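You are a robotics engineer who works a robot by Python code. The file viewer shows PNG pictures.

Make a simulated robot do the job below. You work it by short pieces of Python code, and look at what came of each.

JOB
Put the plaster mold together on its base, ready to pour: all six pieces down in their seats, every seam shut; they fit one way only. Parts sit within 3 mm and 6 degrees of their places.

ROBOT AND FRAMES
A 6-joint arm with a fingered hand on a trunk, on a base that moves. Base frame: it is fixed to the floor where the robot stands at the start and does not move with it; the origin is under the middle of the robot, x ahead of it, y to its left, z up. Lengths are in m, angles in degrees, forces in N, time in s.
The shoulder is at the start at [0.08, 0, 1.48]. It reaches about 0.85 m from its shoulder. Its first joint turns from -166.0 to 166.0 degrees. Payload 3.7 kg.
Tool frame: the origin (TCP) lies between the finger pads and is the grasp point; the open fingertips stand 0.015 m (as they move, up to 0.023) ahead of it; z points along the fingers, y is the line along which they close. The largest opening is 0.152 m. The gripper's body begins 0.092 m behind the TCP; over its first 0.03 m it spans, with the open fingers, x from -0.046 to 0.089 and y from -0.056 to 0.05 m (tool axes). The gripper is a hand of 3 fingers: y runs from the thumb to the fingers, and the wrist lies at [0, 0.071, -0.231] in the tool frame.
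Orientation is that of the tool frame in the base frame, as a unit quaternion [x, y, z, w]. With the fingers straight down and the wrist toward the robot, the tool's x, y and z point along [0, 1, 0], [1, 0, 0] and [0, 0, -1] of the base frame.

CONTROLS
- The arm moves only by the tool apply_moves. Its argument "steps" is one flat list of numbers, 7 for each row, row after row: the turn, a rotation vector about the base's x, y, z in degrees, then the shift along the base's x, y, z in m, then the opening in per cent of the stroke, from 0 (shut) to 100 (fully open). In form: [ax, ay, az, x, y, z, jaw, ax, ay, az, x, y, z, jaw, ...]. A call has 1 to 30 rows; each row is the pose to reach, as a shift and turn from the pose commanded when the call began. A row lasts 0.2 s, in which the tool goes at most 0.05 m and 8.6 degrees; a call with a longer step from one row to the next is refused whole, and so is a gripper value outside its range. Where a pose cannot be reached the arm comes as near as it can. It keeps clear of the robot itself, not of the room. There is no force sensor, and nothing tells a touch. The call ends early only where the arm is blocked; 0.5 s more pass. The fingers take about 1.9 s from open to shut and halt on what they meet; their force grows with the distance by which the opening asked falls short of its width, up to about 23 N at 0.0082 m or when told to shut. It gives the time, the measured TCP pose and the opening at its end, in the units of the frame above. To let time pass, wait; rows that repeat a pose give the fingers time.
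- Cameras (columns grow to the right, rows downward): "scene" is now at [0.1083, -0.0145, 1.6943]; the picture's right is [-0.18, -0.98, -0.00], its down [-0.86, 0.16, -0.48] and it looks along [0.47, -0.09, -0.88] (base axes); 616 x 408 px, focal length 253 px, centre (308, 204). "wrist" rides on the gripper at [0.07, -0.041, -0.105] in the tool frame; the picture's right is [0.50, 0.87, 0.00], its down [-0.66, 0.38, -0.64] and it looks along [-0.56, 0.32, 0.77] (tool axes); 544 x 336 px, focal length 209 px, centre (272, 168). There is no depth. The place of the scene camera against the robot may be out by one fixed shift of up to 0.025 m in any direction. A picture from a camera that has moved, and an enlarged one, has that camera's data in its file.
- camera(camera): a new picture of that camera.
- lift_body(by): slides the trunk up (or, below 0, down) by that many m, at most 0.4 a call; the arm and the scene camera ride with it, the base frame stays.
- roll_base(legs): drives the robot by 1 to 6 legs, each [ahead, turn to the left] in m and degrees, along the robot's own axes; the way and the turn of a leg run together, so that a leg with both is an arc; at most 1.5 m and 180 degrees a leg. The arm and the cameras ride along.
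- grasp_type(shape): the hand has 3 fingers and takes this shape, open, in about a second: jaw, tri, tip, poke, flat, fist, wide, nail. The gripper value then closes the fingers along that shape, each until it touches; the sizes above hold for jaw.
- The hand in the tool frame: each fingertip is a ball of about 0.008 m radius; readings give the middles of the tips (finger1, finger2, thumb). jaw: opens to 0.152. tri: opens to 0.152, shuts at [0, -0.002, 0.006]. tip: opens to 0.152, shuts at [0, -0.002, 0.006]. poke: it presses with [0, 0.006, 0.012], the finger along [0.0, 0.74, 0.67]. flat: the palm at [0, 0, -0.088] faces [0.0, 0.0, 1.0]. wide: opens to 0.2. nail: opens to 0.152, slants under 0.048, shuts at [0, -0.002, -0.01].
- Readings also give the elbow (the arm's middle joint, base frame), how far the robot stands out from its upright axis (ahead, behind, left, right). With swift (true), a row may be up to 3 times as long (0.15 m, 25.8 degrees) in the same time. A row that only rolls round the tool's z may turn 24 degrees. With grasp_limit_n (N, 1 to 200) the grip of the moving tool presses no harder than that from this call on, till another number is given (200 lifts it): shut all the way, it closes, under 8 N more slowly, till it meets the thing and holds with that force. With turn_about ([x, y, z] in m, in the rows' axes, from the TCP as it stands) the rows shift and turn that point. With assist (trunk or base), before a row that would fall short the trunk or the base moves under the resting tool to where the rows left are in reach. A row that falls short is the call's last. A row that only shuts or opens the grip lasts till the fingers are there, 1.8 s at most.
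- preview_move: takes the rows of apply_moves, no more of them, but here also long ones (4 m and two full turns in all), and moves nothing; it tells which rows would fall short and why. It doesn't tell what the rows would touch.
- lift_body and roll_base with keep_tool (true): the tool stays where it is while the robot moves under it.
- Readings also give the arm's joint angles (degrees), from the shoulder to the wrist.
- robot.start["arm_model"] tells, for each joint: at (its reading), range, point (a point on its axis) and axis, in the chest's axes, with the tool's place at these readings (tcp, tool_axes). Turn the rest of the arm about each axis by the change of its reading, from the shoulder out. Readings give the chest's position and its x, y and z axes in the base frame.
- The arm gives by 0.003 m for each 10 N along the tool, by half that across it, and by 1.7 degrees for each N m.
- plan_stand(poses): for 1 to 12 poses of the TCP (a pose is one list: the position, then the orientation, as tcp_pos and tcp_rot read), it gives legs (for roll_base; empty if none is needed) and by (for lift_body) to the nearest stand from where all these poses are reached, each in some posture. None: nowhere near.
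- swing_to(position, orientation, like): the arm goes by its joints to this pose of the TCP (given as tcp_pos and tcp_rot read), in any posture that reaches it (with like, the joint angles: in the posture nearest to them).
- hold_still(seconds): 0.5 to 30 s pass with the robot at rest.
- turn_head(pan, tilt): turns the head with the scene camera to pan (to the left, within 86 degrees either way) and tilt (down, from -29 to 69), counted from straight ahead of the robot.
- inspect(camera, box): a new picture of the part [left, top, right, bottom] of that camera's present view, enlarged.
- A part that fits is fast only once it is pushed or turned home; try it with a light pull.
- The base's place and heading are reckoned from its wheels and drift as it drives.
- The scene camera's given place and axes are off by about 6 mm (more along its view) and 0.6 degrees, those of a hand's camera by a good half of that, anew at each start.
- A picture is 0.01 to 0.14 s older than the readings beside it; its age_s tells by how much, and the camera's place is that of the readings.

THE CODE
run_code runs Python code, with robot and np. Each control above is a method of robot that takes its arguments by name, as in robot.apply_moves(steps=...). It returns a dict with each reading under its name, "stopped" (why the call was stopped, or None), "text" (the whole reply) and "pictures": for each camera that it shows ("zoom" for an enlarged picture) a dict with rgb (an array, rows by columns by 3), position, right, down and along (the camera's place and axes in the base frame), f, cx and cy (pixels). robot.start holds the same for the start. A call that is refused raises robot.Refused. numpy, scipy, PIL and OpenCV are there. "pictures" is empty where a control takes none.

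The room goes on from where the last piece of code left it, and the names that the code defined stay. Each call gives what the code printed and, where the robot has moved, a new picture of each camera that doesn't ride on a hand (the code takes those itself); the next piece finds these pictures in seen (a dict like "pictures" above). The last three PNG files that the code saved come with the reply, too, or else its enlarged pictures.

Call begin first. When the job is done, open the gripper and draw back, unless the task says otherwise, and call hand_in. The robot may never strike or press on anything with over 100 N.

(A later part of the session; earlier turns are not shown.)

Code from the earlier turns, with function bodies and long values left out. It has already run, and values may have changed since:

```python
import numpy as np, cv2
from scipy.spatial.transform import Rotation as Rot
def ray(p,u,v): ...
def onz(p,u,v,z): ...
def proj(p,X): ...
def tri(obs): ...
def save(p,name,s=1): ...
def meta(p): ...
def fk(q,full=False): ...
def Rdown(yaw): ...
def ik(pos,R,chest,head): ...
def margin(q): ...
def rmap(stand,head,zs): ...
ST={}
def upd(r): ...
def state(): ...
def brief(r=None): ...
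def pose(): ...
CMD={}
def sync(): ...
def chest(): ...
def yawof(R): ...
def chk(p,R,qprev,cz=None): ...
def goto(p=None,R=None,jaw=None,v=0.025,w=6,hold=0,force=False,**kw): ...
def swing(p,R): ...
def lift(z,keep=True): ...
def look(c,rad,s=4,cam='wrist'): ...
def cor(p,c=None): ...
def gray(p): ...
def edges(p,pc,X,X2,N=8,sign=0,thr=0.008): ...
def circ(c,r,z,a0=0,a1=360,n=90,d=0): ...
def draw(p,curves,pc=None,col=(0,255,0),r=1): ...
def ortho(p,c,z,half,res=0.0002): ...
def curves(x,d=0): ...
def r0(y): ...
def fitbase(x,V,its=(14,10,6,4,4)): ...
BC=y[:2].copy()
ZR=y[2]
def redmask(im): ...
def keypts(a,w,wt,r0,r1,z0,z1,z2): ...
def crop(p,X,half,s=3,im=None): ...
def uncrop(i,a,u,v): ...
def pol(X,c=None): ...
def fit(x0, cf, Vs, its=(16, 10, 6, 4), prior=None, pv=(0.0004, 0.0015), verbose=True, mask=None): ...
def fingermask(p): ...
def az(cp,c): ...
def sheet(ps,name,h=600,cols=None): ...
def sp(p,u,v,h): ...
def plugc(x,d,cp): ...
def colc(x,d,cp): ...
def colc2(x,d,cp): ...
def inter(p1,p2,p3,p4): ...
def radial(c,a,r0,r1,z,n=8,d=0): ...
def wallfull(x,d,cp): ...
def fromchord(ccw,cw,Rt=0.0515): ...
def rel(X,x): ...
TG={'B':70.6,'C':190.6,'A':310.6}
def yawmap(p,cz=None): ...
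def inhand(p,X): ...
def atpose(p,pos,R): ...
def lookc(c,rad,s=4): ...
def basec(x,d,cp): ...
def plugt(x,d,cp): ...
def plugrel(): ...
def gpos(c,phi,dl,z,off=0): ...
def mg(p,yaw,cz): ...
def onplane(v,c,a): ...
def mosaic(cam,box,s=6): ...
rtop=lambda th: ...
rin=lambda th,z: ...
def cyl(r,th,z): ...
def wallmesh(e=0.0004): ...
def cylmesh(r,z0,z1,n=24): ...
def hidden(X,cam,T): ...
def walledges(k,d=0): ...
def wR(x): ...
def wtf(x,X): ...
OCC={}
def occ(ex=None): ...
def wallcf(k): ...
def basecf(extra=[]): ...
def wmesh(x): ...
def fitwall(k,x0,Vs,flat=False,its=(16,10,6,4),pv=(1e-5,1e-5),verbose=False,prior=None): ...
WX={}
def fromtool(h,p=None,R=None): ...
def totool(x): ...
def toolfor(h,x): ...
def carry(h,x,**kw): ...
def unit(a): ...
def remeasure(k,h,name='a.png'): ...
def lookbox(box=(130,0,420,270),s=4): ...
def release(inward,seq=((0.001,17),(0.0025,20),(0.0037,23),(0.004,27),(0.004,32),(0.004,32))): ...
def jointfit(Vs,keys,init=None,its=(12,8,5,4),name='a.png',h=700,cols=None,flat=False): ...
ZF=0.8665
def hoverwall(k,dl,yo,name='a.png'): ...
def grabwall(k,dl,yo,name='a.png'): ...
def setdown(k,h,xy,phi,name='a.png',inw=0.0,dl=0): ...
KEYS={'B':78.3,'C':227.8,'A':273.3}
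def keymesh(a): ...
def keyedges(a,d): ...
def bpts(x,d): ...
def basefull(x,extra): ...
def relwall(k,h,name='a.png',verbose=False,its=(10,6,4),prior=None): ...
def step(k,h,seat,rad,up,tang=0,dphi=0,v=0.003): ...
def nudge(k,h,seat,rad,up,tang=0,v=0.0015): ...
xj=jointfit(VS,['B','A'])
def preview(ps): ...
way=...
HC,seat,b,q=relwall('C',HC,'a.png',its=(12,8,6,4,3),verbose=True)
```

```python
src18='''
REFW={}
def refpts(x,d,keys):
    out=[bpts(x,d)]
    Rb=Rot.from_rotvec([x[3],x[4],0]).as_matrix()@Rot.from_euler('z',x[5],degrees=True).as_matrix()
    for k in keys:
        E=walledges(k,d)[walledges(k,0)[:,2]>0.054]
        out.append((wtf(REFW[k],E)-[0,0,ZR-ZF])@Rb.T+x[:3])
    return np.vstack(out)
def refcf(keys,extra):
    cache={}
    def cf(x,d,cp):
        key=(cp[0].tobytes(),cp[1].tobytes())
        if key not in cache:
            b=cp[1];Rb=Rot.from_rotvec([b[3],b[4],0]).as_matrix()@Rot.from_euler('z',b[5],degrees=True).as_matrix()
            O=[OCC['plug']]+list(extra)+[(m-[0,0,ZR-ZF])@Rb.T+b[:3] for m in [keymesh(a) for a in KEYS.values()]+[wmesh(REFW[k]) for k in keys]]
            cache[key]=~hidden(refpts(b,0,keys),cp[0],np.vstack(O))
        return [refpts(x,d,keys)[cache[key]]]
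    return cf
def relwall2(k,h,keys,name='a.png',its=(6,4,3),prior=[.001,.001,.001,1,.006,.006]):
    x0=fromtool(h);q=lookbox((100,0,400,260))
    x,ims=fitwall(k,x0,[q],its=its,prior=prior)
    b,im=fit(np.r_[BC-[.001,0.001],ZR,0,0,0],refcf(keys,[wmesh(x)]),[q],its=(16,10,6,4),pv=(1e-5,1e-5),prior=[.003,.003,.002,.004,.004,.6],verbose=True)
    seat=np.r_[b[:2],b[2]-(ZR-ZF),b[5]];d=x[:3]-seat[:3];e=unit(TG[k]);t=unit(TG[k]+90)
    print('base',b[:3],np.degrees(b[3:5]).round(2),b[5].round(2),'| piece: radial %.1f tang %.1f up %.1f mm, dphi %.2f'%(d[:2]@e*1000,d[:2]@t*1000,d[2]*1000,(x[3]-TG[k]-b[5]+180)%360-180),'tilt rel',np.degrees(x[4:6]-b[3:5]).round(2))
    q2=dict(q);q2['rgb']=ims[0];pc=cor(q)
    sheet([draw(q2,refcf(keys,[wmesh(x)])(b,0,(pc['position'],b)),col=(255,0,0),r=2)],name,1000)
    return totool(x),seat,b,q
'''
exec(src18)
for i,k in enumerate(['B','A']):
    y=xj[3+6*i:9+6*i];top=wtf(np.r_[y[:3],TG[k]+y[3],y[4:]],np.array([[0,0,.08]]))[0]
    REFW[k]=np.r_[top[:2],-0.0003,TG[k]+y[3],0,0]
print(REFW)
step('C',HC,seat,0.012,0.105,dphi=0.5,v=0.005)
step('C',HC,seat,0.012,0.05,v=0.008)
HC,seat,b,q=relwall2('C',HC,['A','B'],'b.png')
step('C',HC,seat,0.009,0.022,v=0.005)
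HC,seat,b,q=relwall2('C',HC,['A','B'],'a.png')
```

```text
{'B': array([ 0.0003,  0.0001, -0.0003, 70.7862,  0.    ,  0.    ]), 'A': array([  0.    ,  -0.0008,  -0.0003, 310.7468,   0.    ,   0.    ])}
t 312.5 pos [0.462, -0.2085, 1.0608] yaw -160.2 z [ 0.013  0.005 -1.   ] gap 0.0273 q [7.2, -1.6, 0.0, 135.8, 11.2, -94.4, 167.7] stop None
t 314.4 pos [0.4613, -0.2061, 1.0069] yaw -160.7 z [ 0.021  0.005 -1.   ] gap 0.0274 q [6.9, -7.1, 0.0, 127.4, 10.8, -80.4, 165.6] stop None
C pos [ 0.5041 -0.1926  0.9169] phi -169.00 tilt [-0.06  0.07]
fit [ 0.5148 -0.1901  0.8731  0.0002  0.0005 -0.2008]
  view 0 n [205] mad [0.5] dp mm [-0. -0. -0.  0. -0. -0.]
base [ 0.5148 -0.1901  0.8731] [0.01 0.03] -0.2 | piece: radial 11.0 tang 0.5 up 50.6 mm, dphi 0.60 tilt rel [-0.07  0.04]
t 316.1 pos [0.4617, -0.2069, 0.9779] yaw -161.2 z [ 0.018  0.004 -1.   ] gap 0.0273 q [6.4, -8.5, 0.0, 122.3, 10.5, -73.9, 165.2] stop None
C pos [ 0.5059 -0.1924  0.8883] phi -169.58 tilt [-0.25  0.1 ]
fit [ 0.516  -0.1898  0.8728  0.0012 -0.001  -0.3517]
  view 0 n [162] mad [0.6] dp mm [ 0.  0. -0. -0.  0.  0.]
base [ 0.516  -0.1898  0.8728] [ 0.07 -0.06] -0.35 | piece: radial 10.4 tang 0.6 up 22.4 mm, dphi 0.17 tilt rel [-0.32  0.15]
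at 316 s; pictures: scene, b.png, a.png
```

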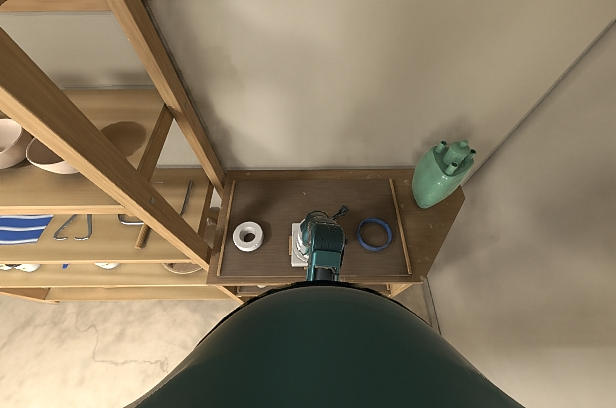

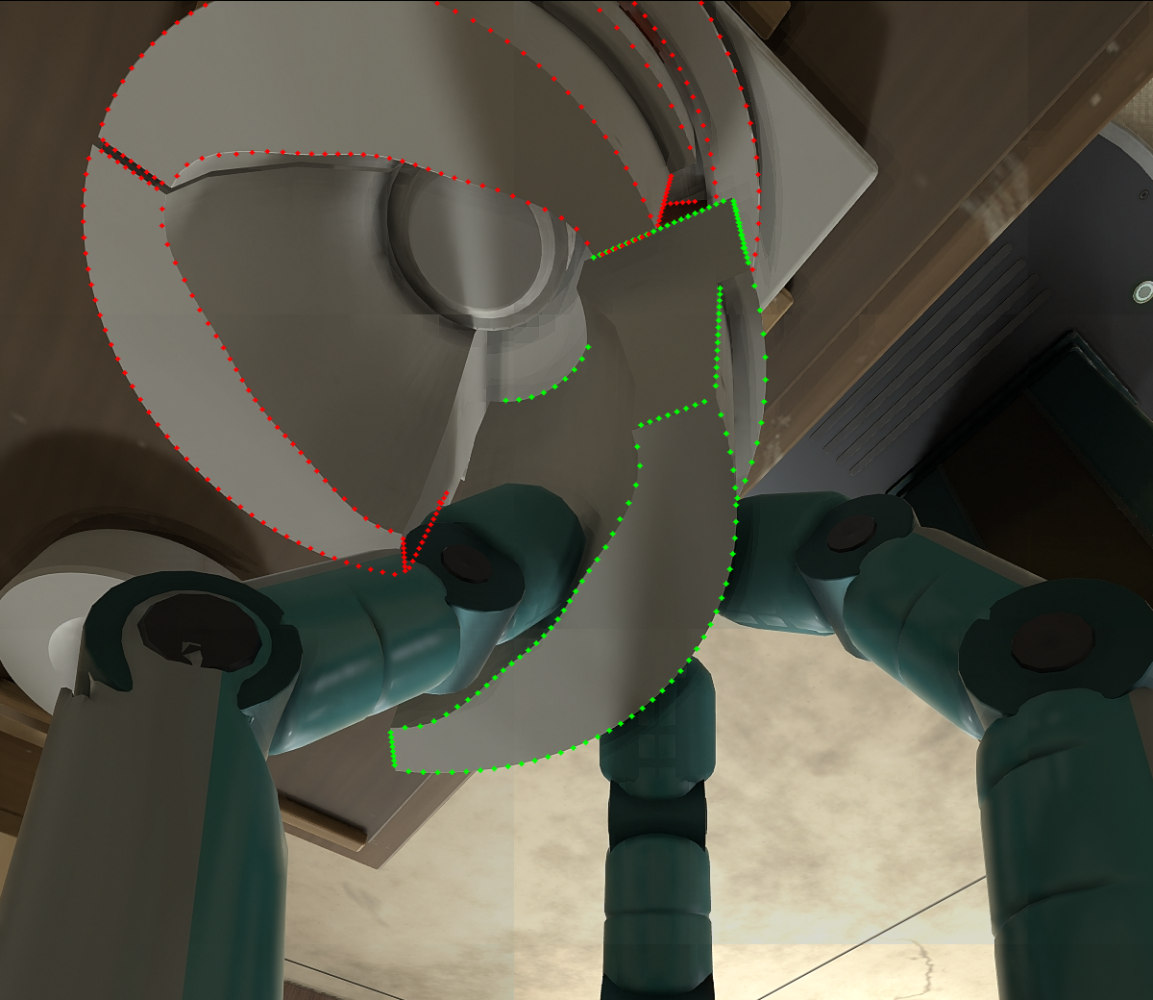

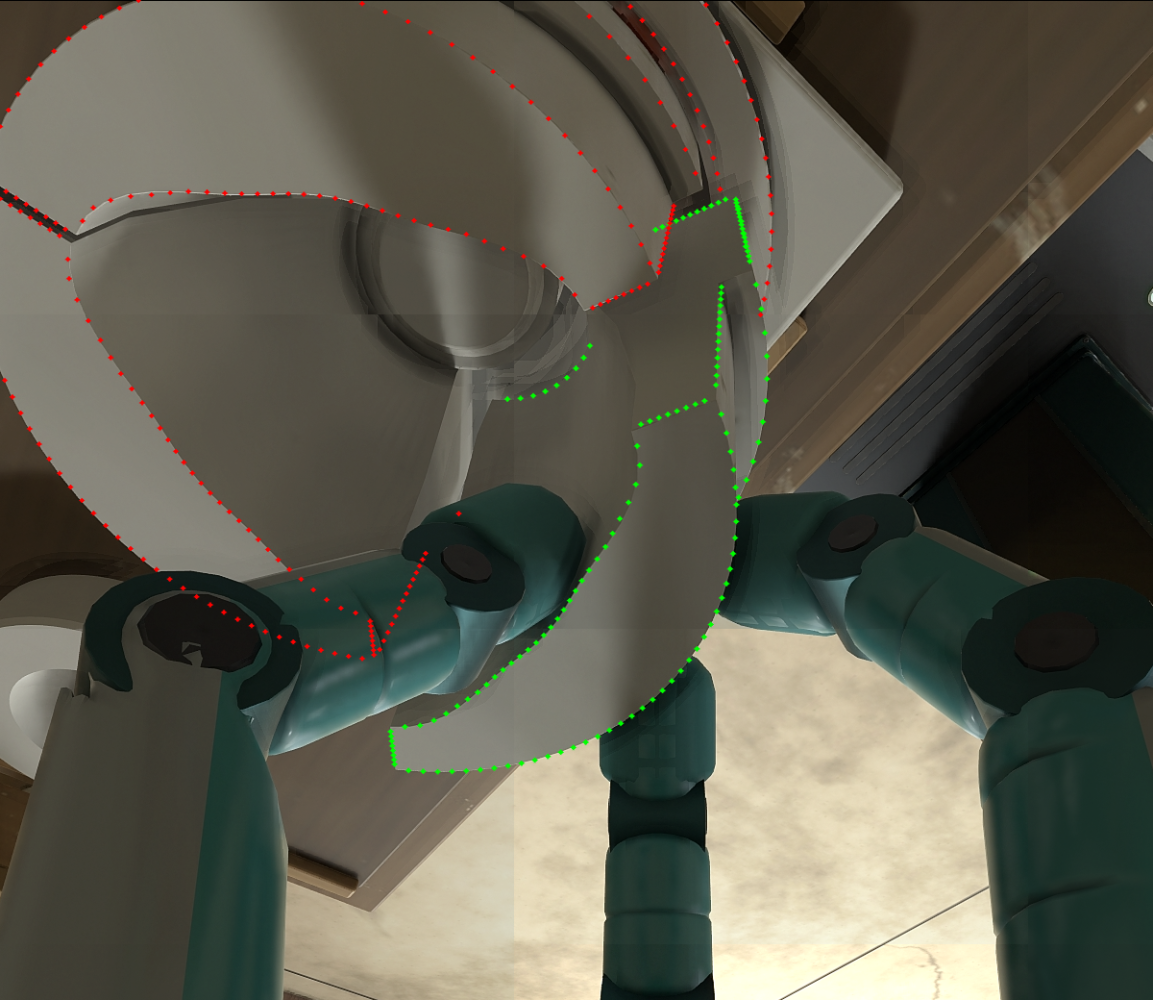

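```python
nudge('C',HC,seat,0.005,0.012,v=0.003)
HC,seat,b,q=relwall2('C',HC,['A','B'],'b.png')
nudge('C',HC,seat,0.0015,0.010,tang=-0.0002)
HC,seat,b,q=relwall2('C',HC,['A','B'],'a.png')
```

```text
t 317.4 pos [0.4681, -0.2045, 0.9667] yaw -161.2 z [ 0.018  0.004 -1.   ] gap 0.0272 q [6.1, -8.0, 0.0, 119.5, 10.3, -71.6, 165.1] stop None
C pos [ 0.511  -0.1903  0.8778] phi -169.69 tilt [-0.12 -0.02]
fit [ 0.5151 -0.1901  0.8726  0.0014 -0.0009 -0.3427]
  view 0 n [179] mad [0.6] dp mm [-0.  0. -0.  0.  0.  0.]
base [ 0.5151 -0.1901  0.8726] [ 0.08 -0.05] -0.34 | piece: radial 4.0 tang -0.6 up 12.1 mm, dphi 0.06 tilt rel [-0.2   0.03]
t 318.5 pos [0.4713, -0.2041, 0.9643] yaw -161.2 z [ 0.019  0.006 -1.   ] gap 0.0272 q [6.0, -7.7, 0.0, 118.7, 10.3, -71.1, 165.0] stop None
C pos [ 0.5134 -0.1903  0.8757] phi -169.60 tilt [-0.23  0.05]
fit [ 0.5152 -0.1904  0.8726  0.0013 -0.0004 -0.3167]
  view 0 n [193] mad [0.6] dp mm [-0.  0. -0.  0.  0. -0.]
base [ 0.5152 -0.1904  0.8726] [ 0.08 -0.03] -0.32 | piece: radial 1.7 tang -0.4 up 10.0 mm, dphi 0.12 tilt rel [-0.31  0.08]
at 318 s; pictures: scene, b.png, a.png
```

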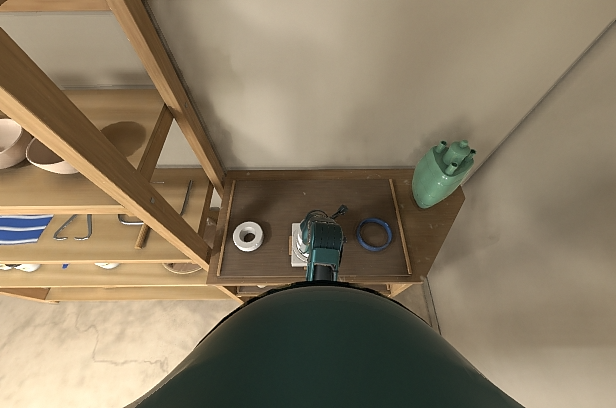

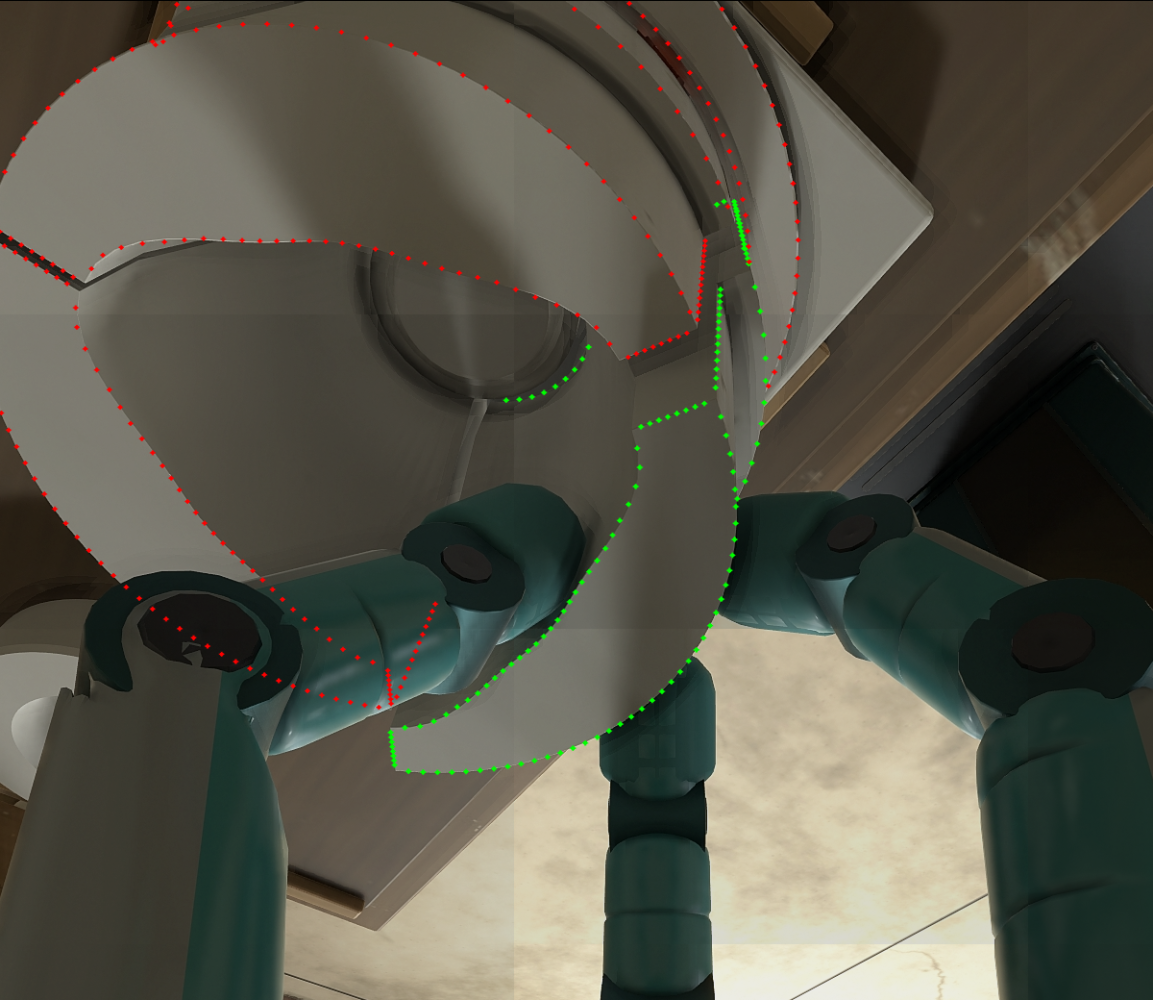

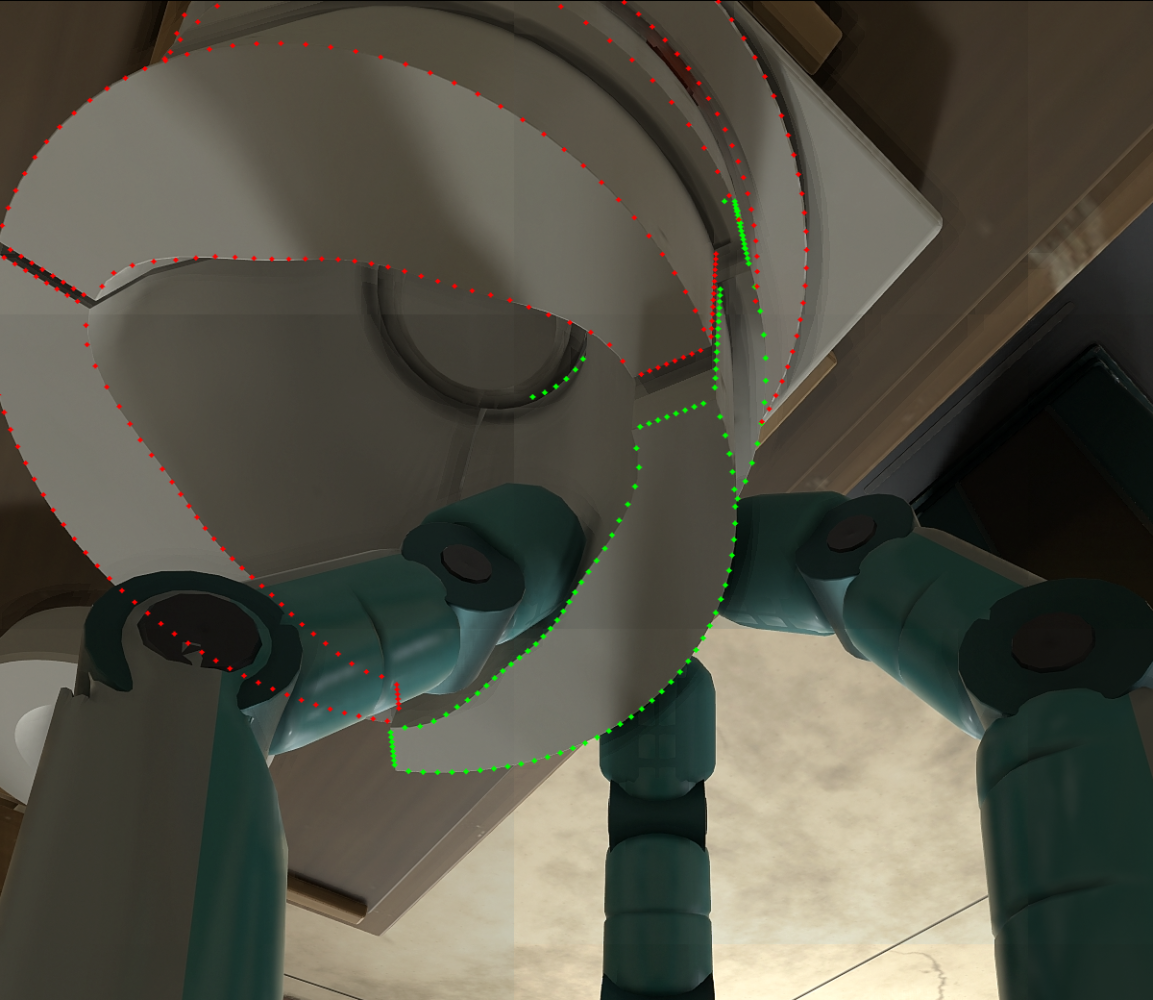

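```python
nudge('C',HC,seat,0.0006,0.008,tang=0);nudge('C',HC,seat,0.0005,0.004)
HC,seat,b,q=relwall2('C',HC,['A','B'],'b.png');print(ST['fingertips'])
d=fromtool(HC)[:3]-seat[:3]
if abs(d[2]-0.004)<0.0015 and np.linalg.norm(d[:2])<0.0018:
    nudge('C',HC,seat,0.0003,0.0,v=0.001)
    HC,seat,b,q=relwall2('C',HC,['A','B'],'a.png');print(ST['fingertips'])
```

```text
t 319.4 pos [0.4703, -0.2049, 0.9634] yaw -161.2 z [ 0.019  0.006 -1.   ] gap 0.0272 q [6.0, -7.7, 0.0, 118.4, 10.4, -70.8, 165.0] stop None
t 320.5 pos [0.4701, -0.2041, 0.9595] yaw -161.2 z [ 0.018  0.004 -1.   ] gap 0.0272 q [6.0, -7.7, 0.0, 117.4, 10.4, -69.8, 164.8] stop None
C pos [ 0.5148 -0.1907  0.8698] phi -169.59 tilt [-0.28  0.04]
fit [ 0.5156 -0.1906  0.8727  0.0013 -0.0004 -0.3495]
  view 0 n [196] mad [0.8] dp mm [-0.  0. -0.  0.  0. -0.]
base [ 0.5156 -0.1906  0.8727] [ 0.07 -0.02] -0.35 | piece: radial 0.8 tang -0.0 up 4.0 mm, dphi 0.16 tilt rel [-0.35  0.07]
[[0.0154, 0.0089, 0.005], [-0.0142, 0.0087, 0.0056], [0.0, -0.0222, 0.0054]]
t 322.0 pos [0.4715, -0.2058, 0.9552] yaw -161.2 z [ 0.018  0.004 -1.   ] gap 0.0272 q [6.2, -7.7, 0.0, 116.6, 10.6, -69.1, 164.5] stop None
C pos [ 0.5152 -0.1909  0.8658] phi -169.66 tilt [-0.33  0.17]
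fit [ 0.5154 -0.19    0.8724  0.0016 -0.0004 -0.3354]
  view 0 n [188] mad [0.6] dp mm [-0.  0. -0.  0.  0.  0.]
base [ 0.5154 -0.19    0.8724] [ 0.09 -0.02] -0.34 | piece: radial 0.3 tang 0.8 up 0.2 mm, dphi 0.07 tilt rel [-0.42  0.19]
[[0.0154, 0.0089, 0.005], [-0.0142, 0.0087, 0.0056], [0.0, -0.0222, 0.0054]]
at 322 s; pictures: scene, b.png, a.png
```

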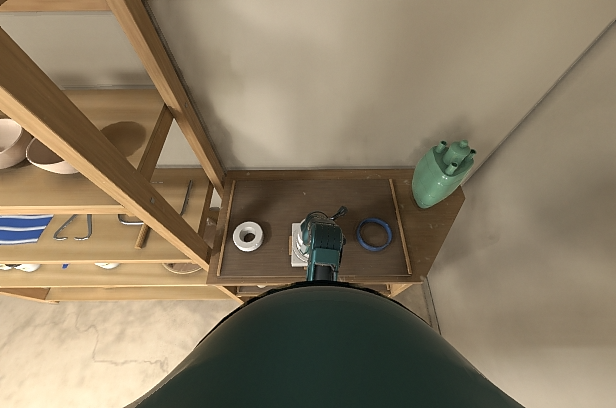

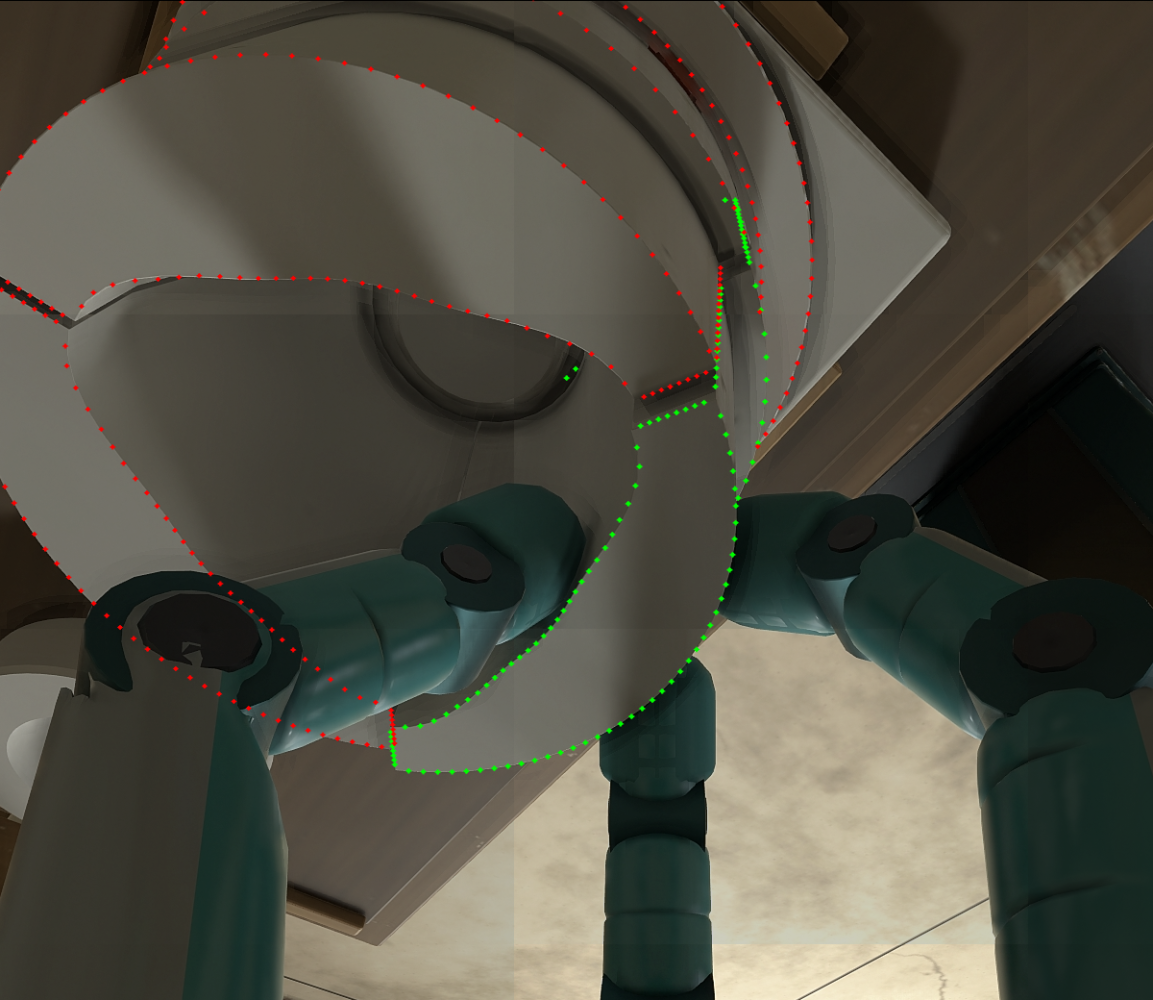

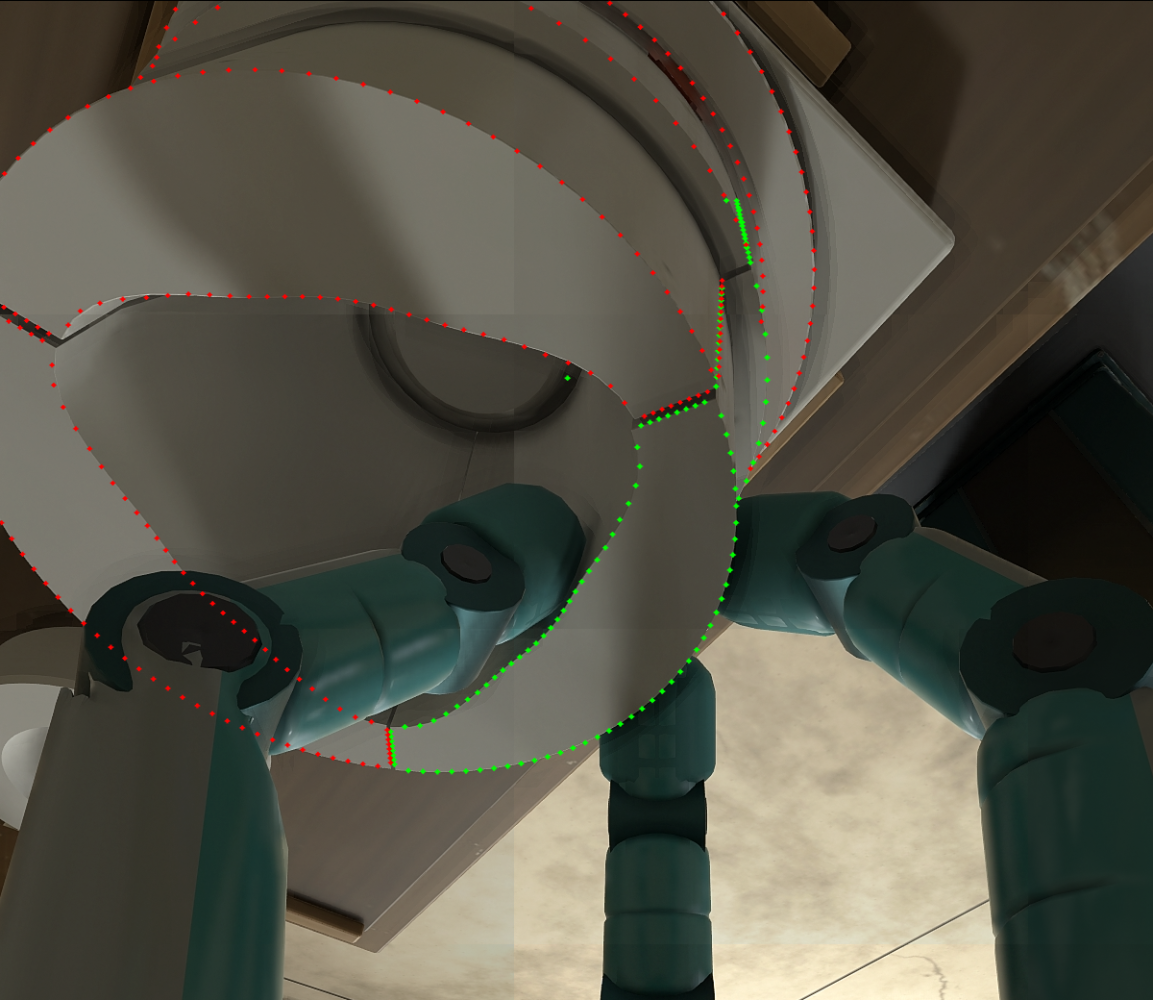

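```python
goto(CMD['p']+[0,0,-0.0012],v=0.001)
release(0,((0,17),(0,20),(0,23),(0,27),(0,30),(0,30)))
goto(CMD['p']+[0,0,0.05],v=0.008)
OCC['C']=wmesh(np.r_[BC,ZF,190.6,0,0])
goto([0.50,-0.2,1.02],210,jaw=100)
VS=[]
for p,yy in (([0.50,-0.2,1.02],210),([0.55,-0.24,1.02],200),([0.53,-0.16,1.02],255),([0.47,-0.14,1.02],240)):
    try:
        goto(p,yy);VS.append(lookc([*BC,0.92],0.11,4))
    except Exception as e: print(e)
xj=jointfit(VS,['B','A','C'],cols=2)
```

```text
t 325.0 pos [0.472, -0.2047, 0.954] yaw -161.2 z [ 0.019  0.006 -1.   ] gap 0.0475 q [6.1, -7.8, 0.0, 116.4, 10.6, -68.7, 164.5] stop None
[[0.0275, 0.0152, 0.0056], [-0.0273, 0.0158, 0.0066], [-0.0001, -0.0307, 0.0062]]
base [ 0.516  -0.1903  0.8725]
B bottom rad 0.7 tang -0.4 up 0.2 | top rad -0.1 tang -0.1 | dphi -0.14 tilt [ 0.42 -0.34]
A bottom rad 0.9 tang -0.5 up 0.5 | top rad 0.6 tang -0.6 | dphi 1.22 tilt [-0.11 -0.14]
C bottom rad 0.5 tang 0.6 up -0.1 | top rad -0.3 tang -0.8 | dphi 0.40 tilt [-0.88  0.3 ]
at 333 s; pictures: scene, a.png
```

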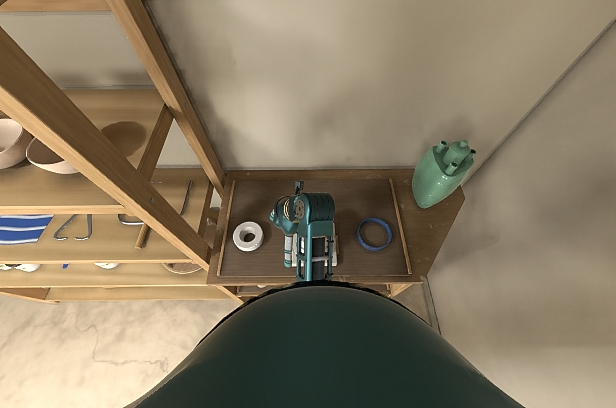

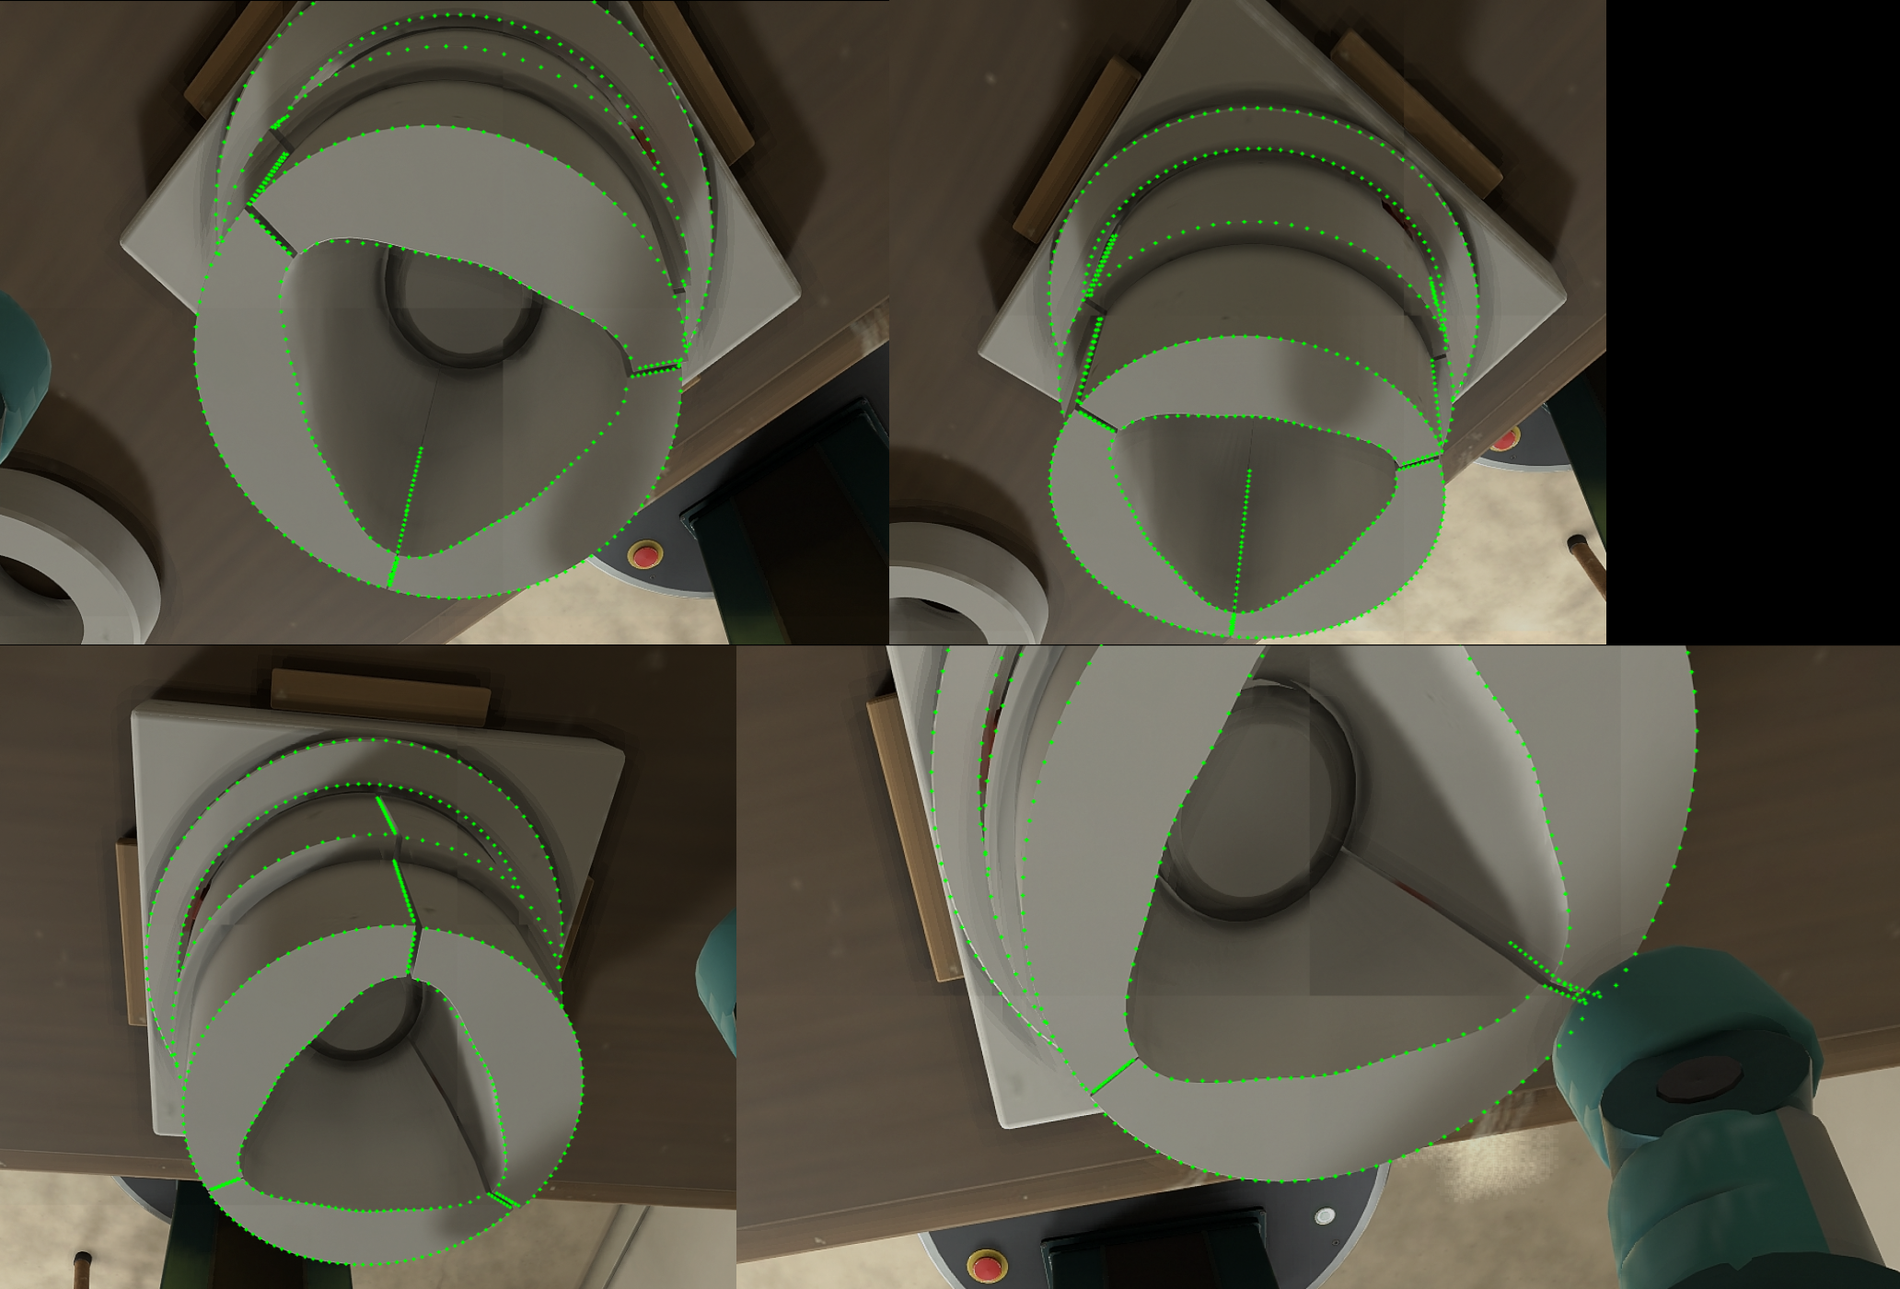

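```python
MC=xj[:2].copy()
goto([*MC,1.0],250.6,jaw=92);brief()
q=lookbox((120,20,420,300),3)
def topc(x,d,cp): return [circ(x,x[3],x[2],n=120,d=d)]
xt,ims=fit(np.r_[MC,0.9662,0.0516],topc,[q],its=(12,8,5,4),pv=(1e-5,1e-5),prior=[.004,.004,.0007,.001])
goto([*xt[:2],0.975],v=0.008);goto([*xt[:2],0.9425],v=0.006);brief()
q2=lookbox((60,20,480,330),3)
sheet(ims+[q2],'a.png',750)
```

```text
t 334.0 pos [0.5163, -0.1891, 0.9998] yaw -109.2 z [-0.004  0.003 -1.   ] gap 0.1363 q [11.9, 9.3, 0.0, 107.2, 38.8, -100.1, 119.8] stop None
fit [ 0.5166 -0.1907  0.9661  0.0514]
  view 0 n [112] mad [0.5] dp mm [-0.  0. -0. -0. -0. -0.]
t 336.6 pos [0.5154, -0.1902, 0.942] yaw -109.3 z [-0.004  0.003 -1.   ] gap 0.139 q [11.9, 7.4, 0.0, 97.0, 38.0, -90.5, 112.3] stop None
at 337 s; pictures: scene, a.png
```

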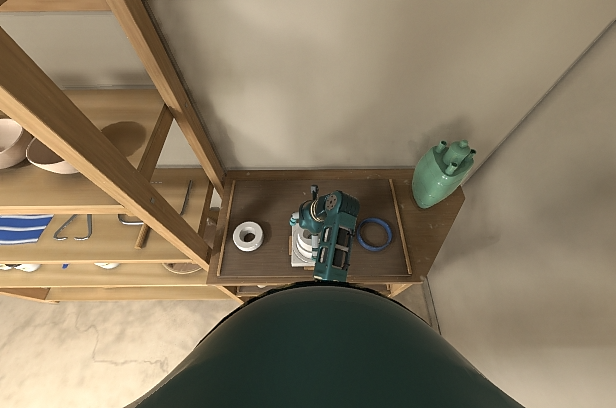

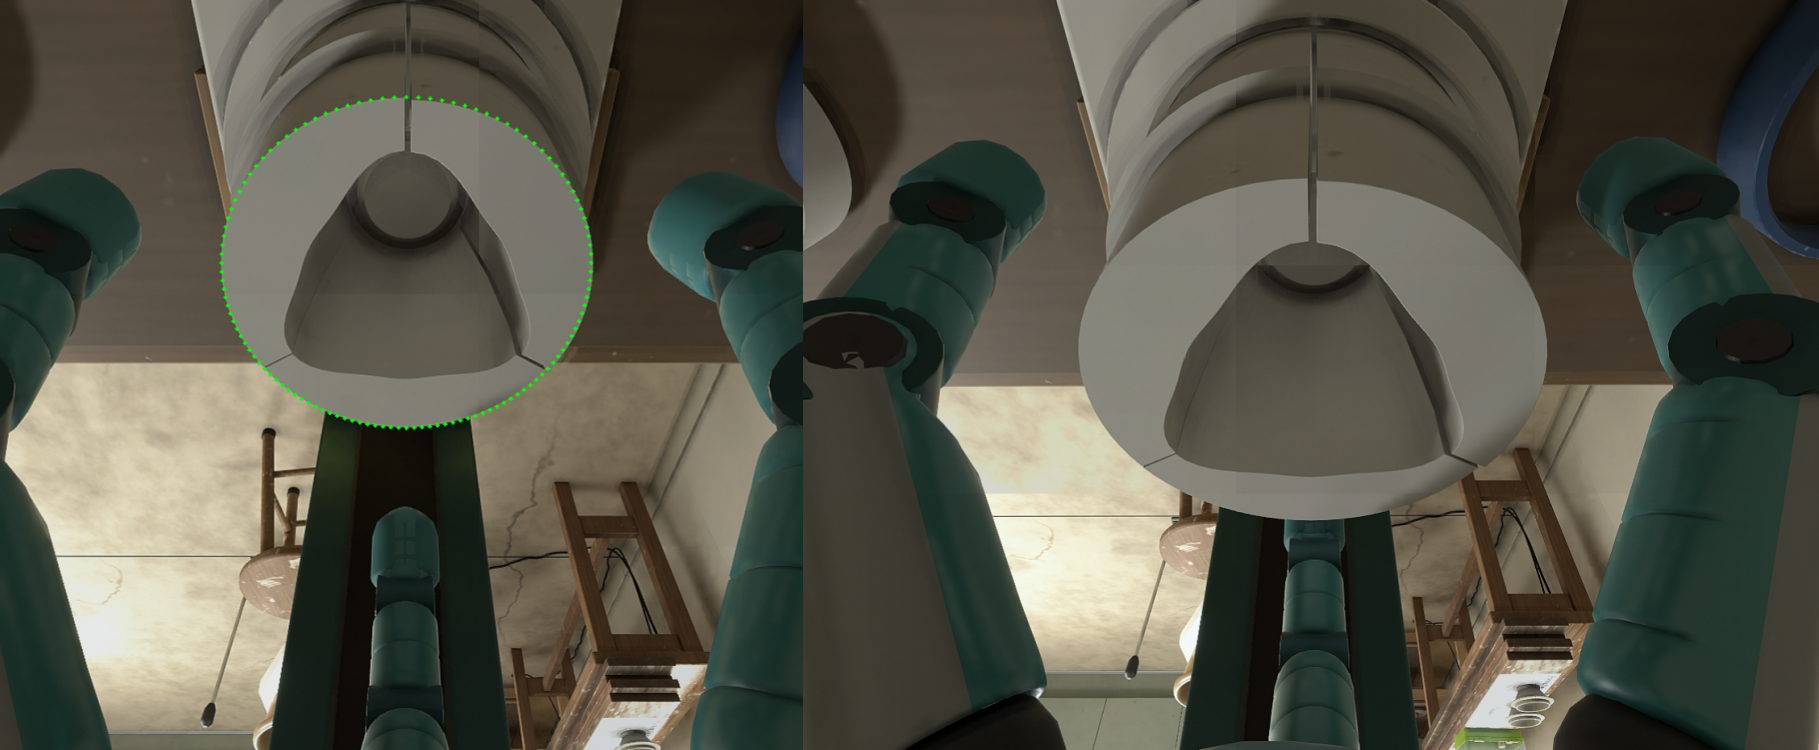

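```python
bx=(160,20,385,260)
goto(jaw=76);print(ST['finger_gap'])
pa=lookbox(bx,4)
goto(jaw=0,grasp_limit_n=7,hold=3);brief();print(ST['fingertips'])
pb=lookbox(bx,4)
rows=[]
for j in (68,71,74,78,85,85): rows+=[0,0,0,0,0,0,j]
upd(robot.apply_moves(steps=rows));CMD['j']=85
pc_=lookbox(bx,4)
sheet([pa,pb,pc_],'a.png',700)
```

```text
0.111
t 344.2 pos [0.5169, -0.1892, 0.9425] yaw -109.3 z [-0.002  0.002 -1.   ] gap 0.1004 q [11.9, 7.4, 0.0, 97.1, 38.0, -90.6, 112.3] stop None
[[0.0502, 0.029, 0.0059], [-0.0497, 0.029, 0.0069], [0.0, -0.0592, 0.0057]]
at 348 s; pictures: scene, a.png
```

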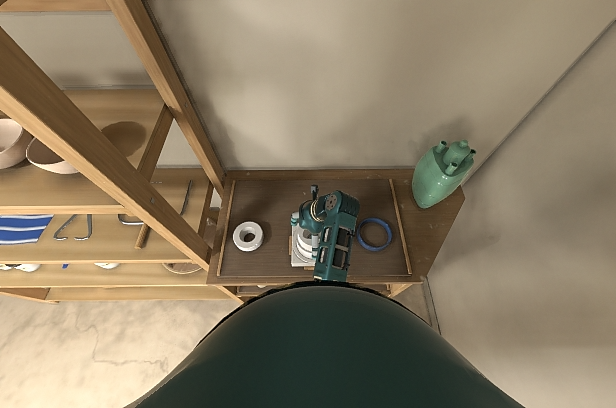

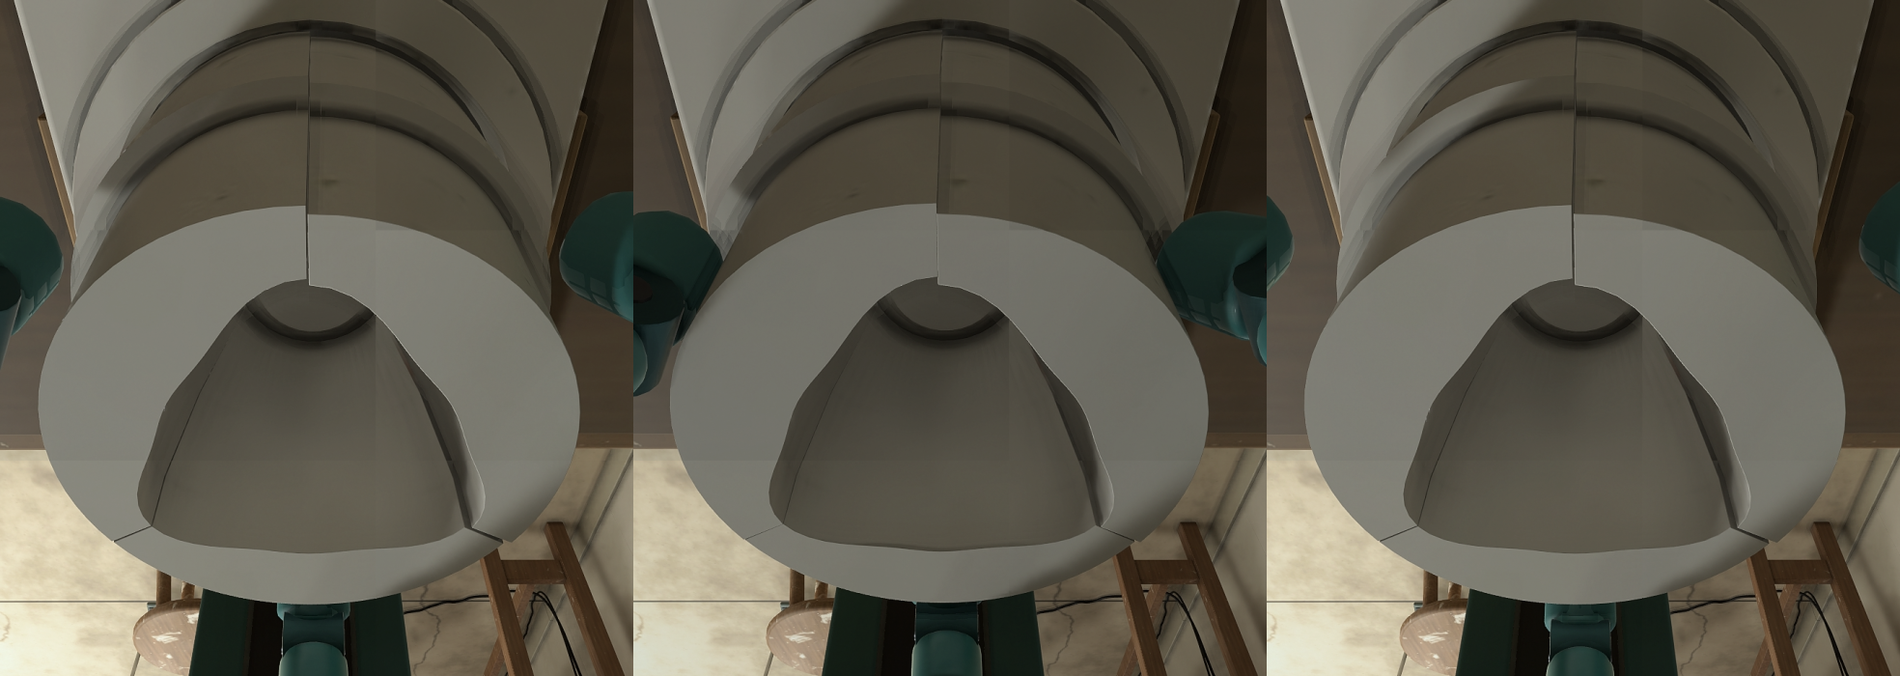

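```python
goto(CMD['p']+[0,0,0.06],v=0.008)
goto([0.50,-0.2,1.02],215,jaw=100)
VS=[]
for p,yy in (([0.50,-0.2,1.02],215),([0.55,-0.24,1.02],200),([0.53,-0.16,1.02],255),([0.49,-0.14,1.02],240)):
    goto(p,yy);VS.append(lookc([*BC,0.92],0.11,4))
xj=jointfit(VS,['B','A','C'],cols=2,its=(8,5,4,3),flat=True,name='b.png')
goto([0.58,-0.3,1.02],215);goto([0.60,-0.40,1.0],205);lift(1.42)
PD=np.array([0.595,-0.388,0.85]);VD=[]
for p,yy in (([0.60,-0.40,0.97],205),([0.62,-0.38,0.96],240),([0.60,-0.45,0.96],180)):
    goto(p,yy);VD.append(lookc(PD,0.09,4))
sheet(VD,'a.png',600)
```

```text
base [ 0.5155 -0.19    0.8727]
B bottom rad 0.6 tang -0.3 up 0.1 | top rad 0.6 tang -0.3 | dphi -0.48 tilt [ 0. -0.]
A bottom rad -0.3 tang -0.8 up 0.1 | top rad -0.3 tang -0.8 | dphi 0.85 tilt [-0. -0.]
C bottom rad -0.5 tang -0.6 up -0.2 | top rad -0.5 tang -0.6 | dphi -0.34 tilt [-0.  0.]
at 366 s; pictures: scene, b.png, a.png
```

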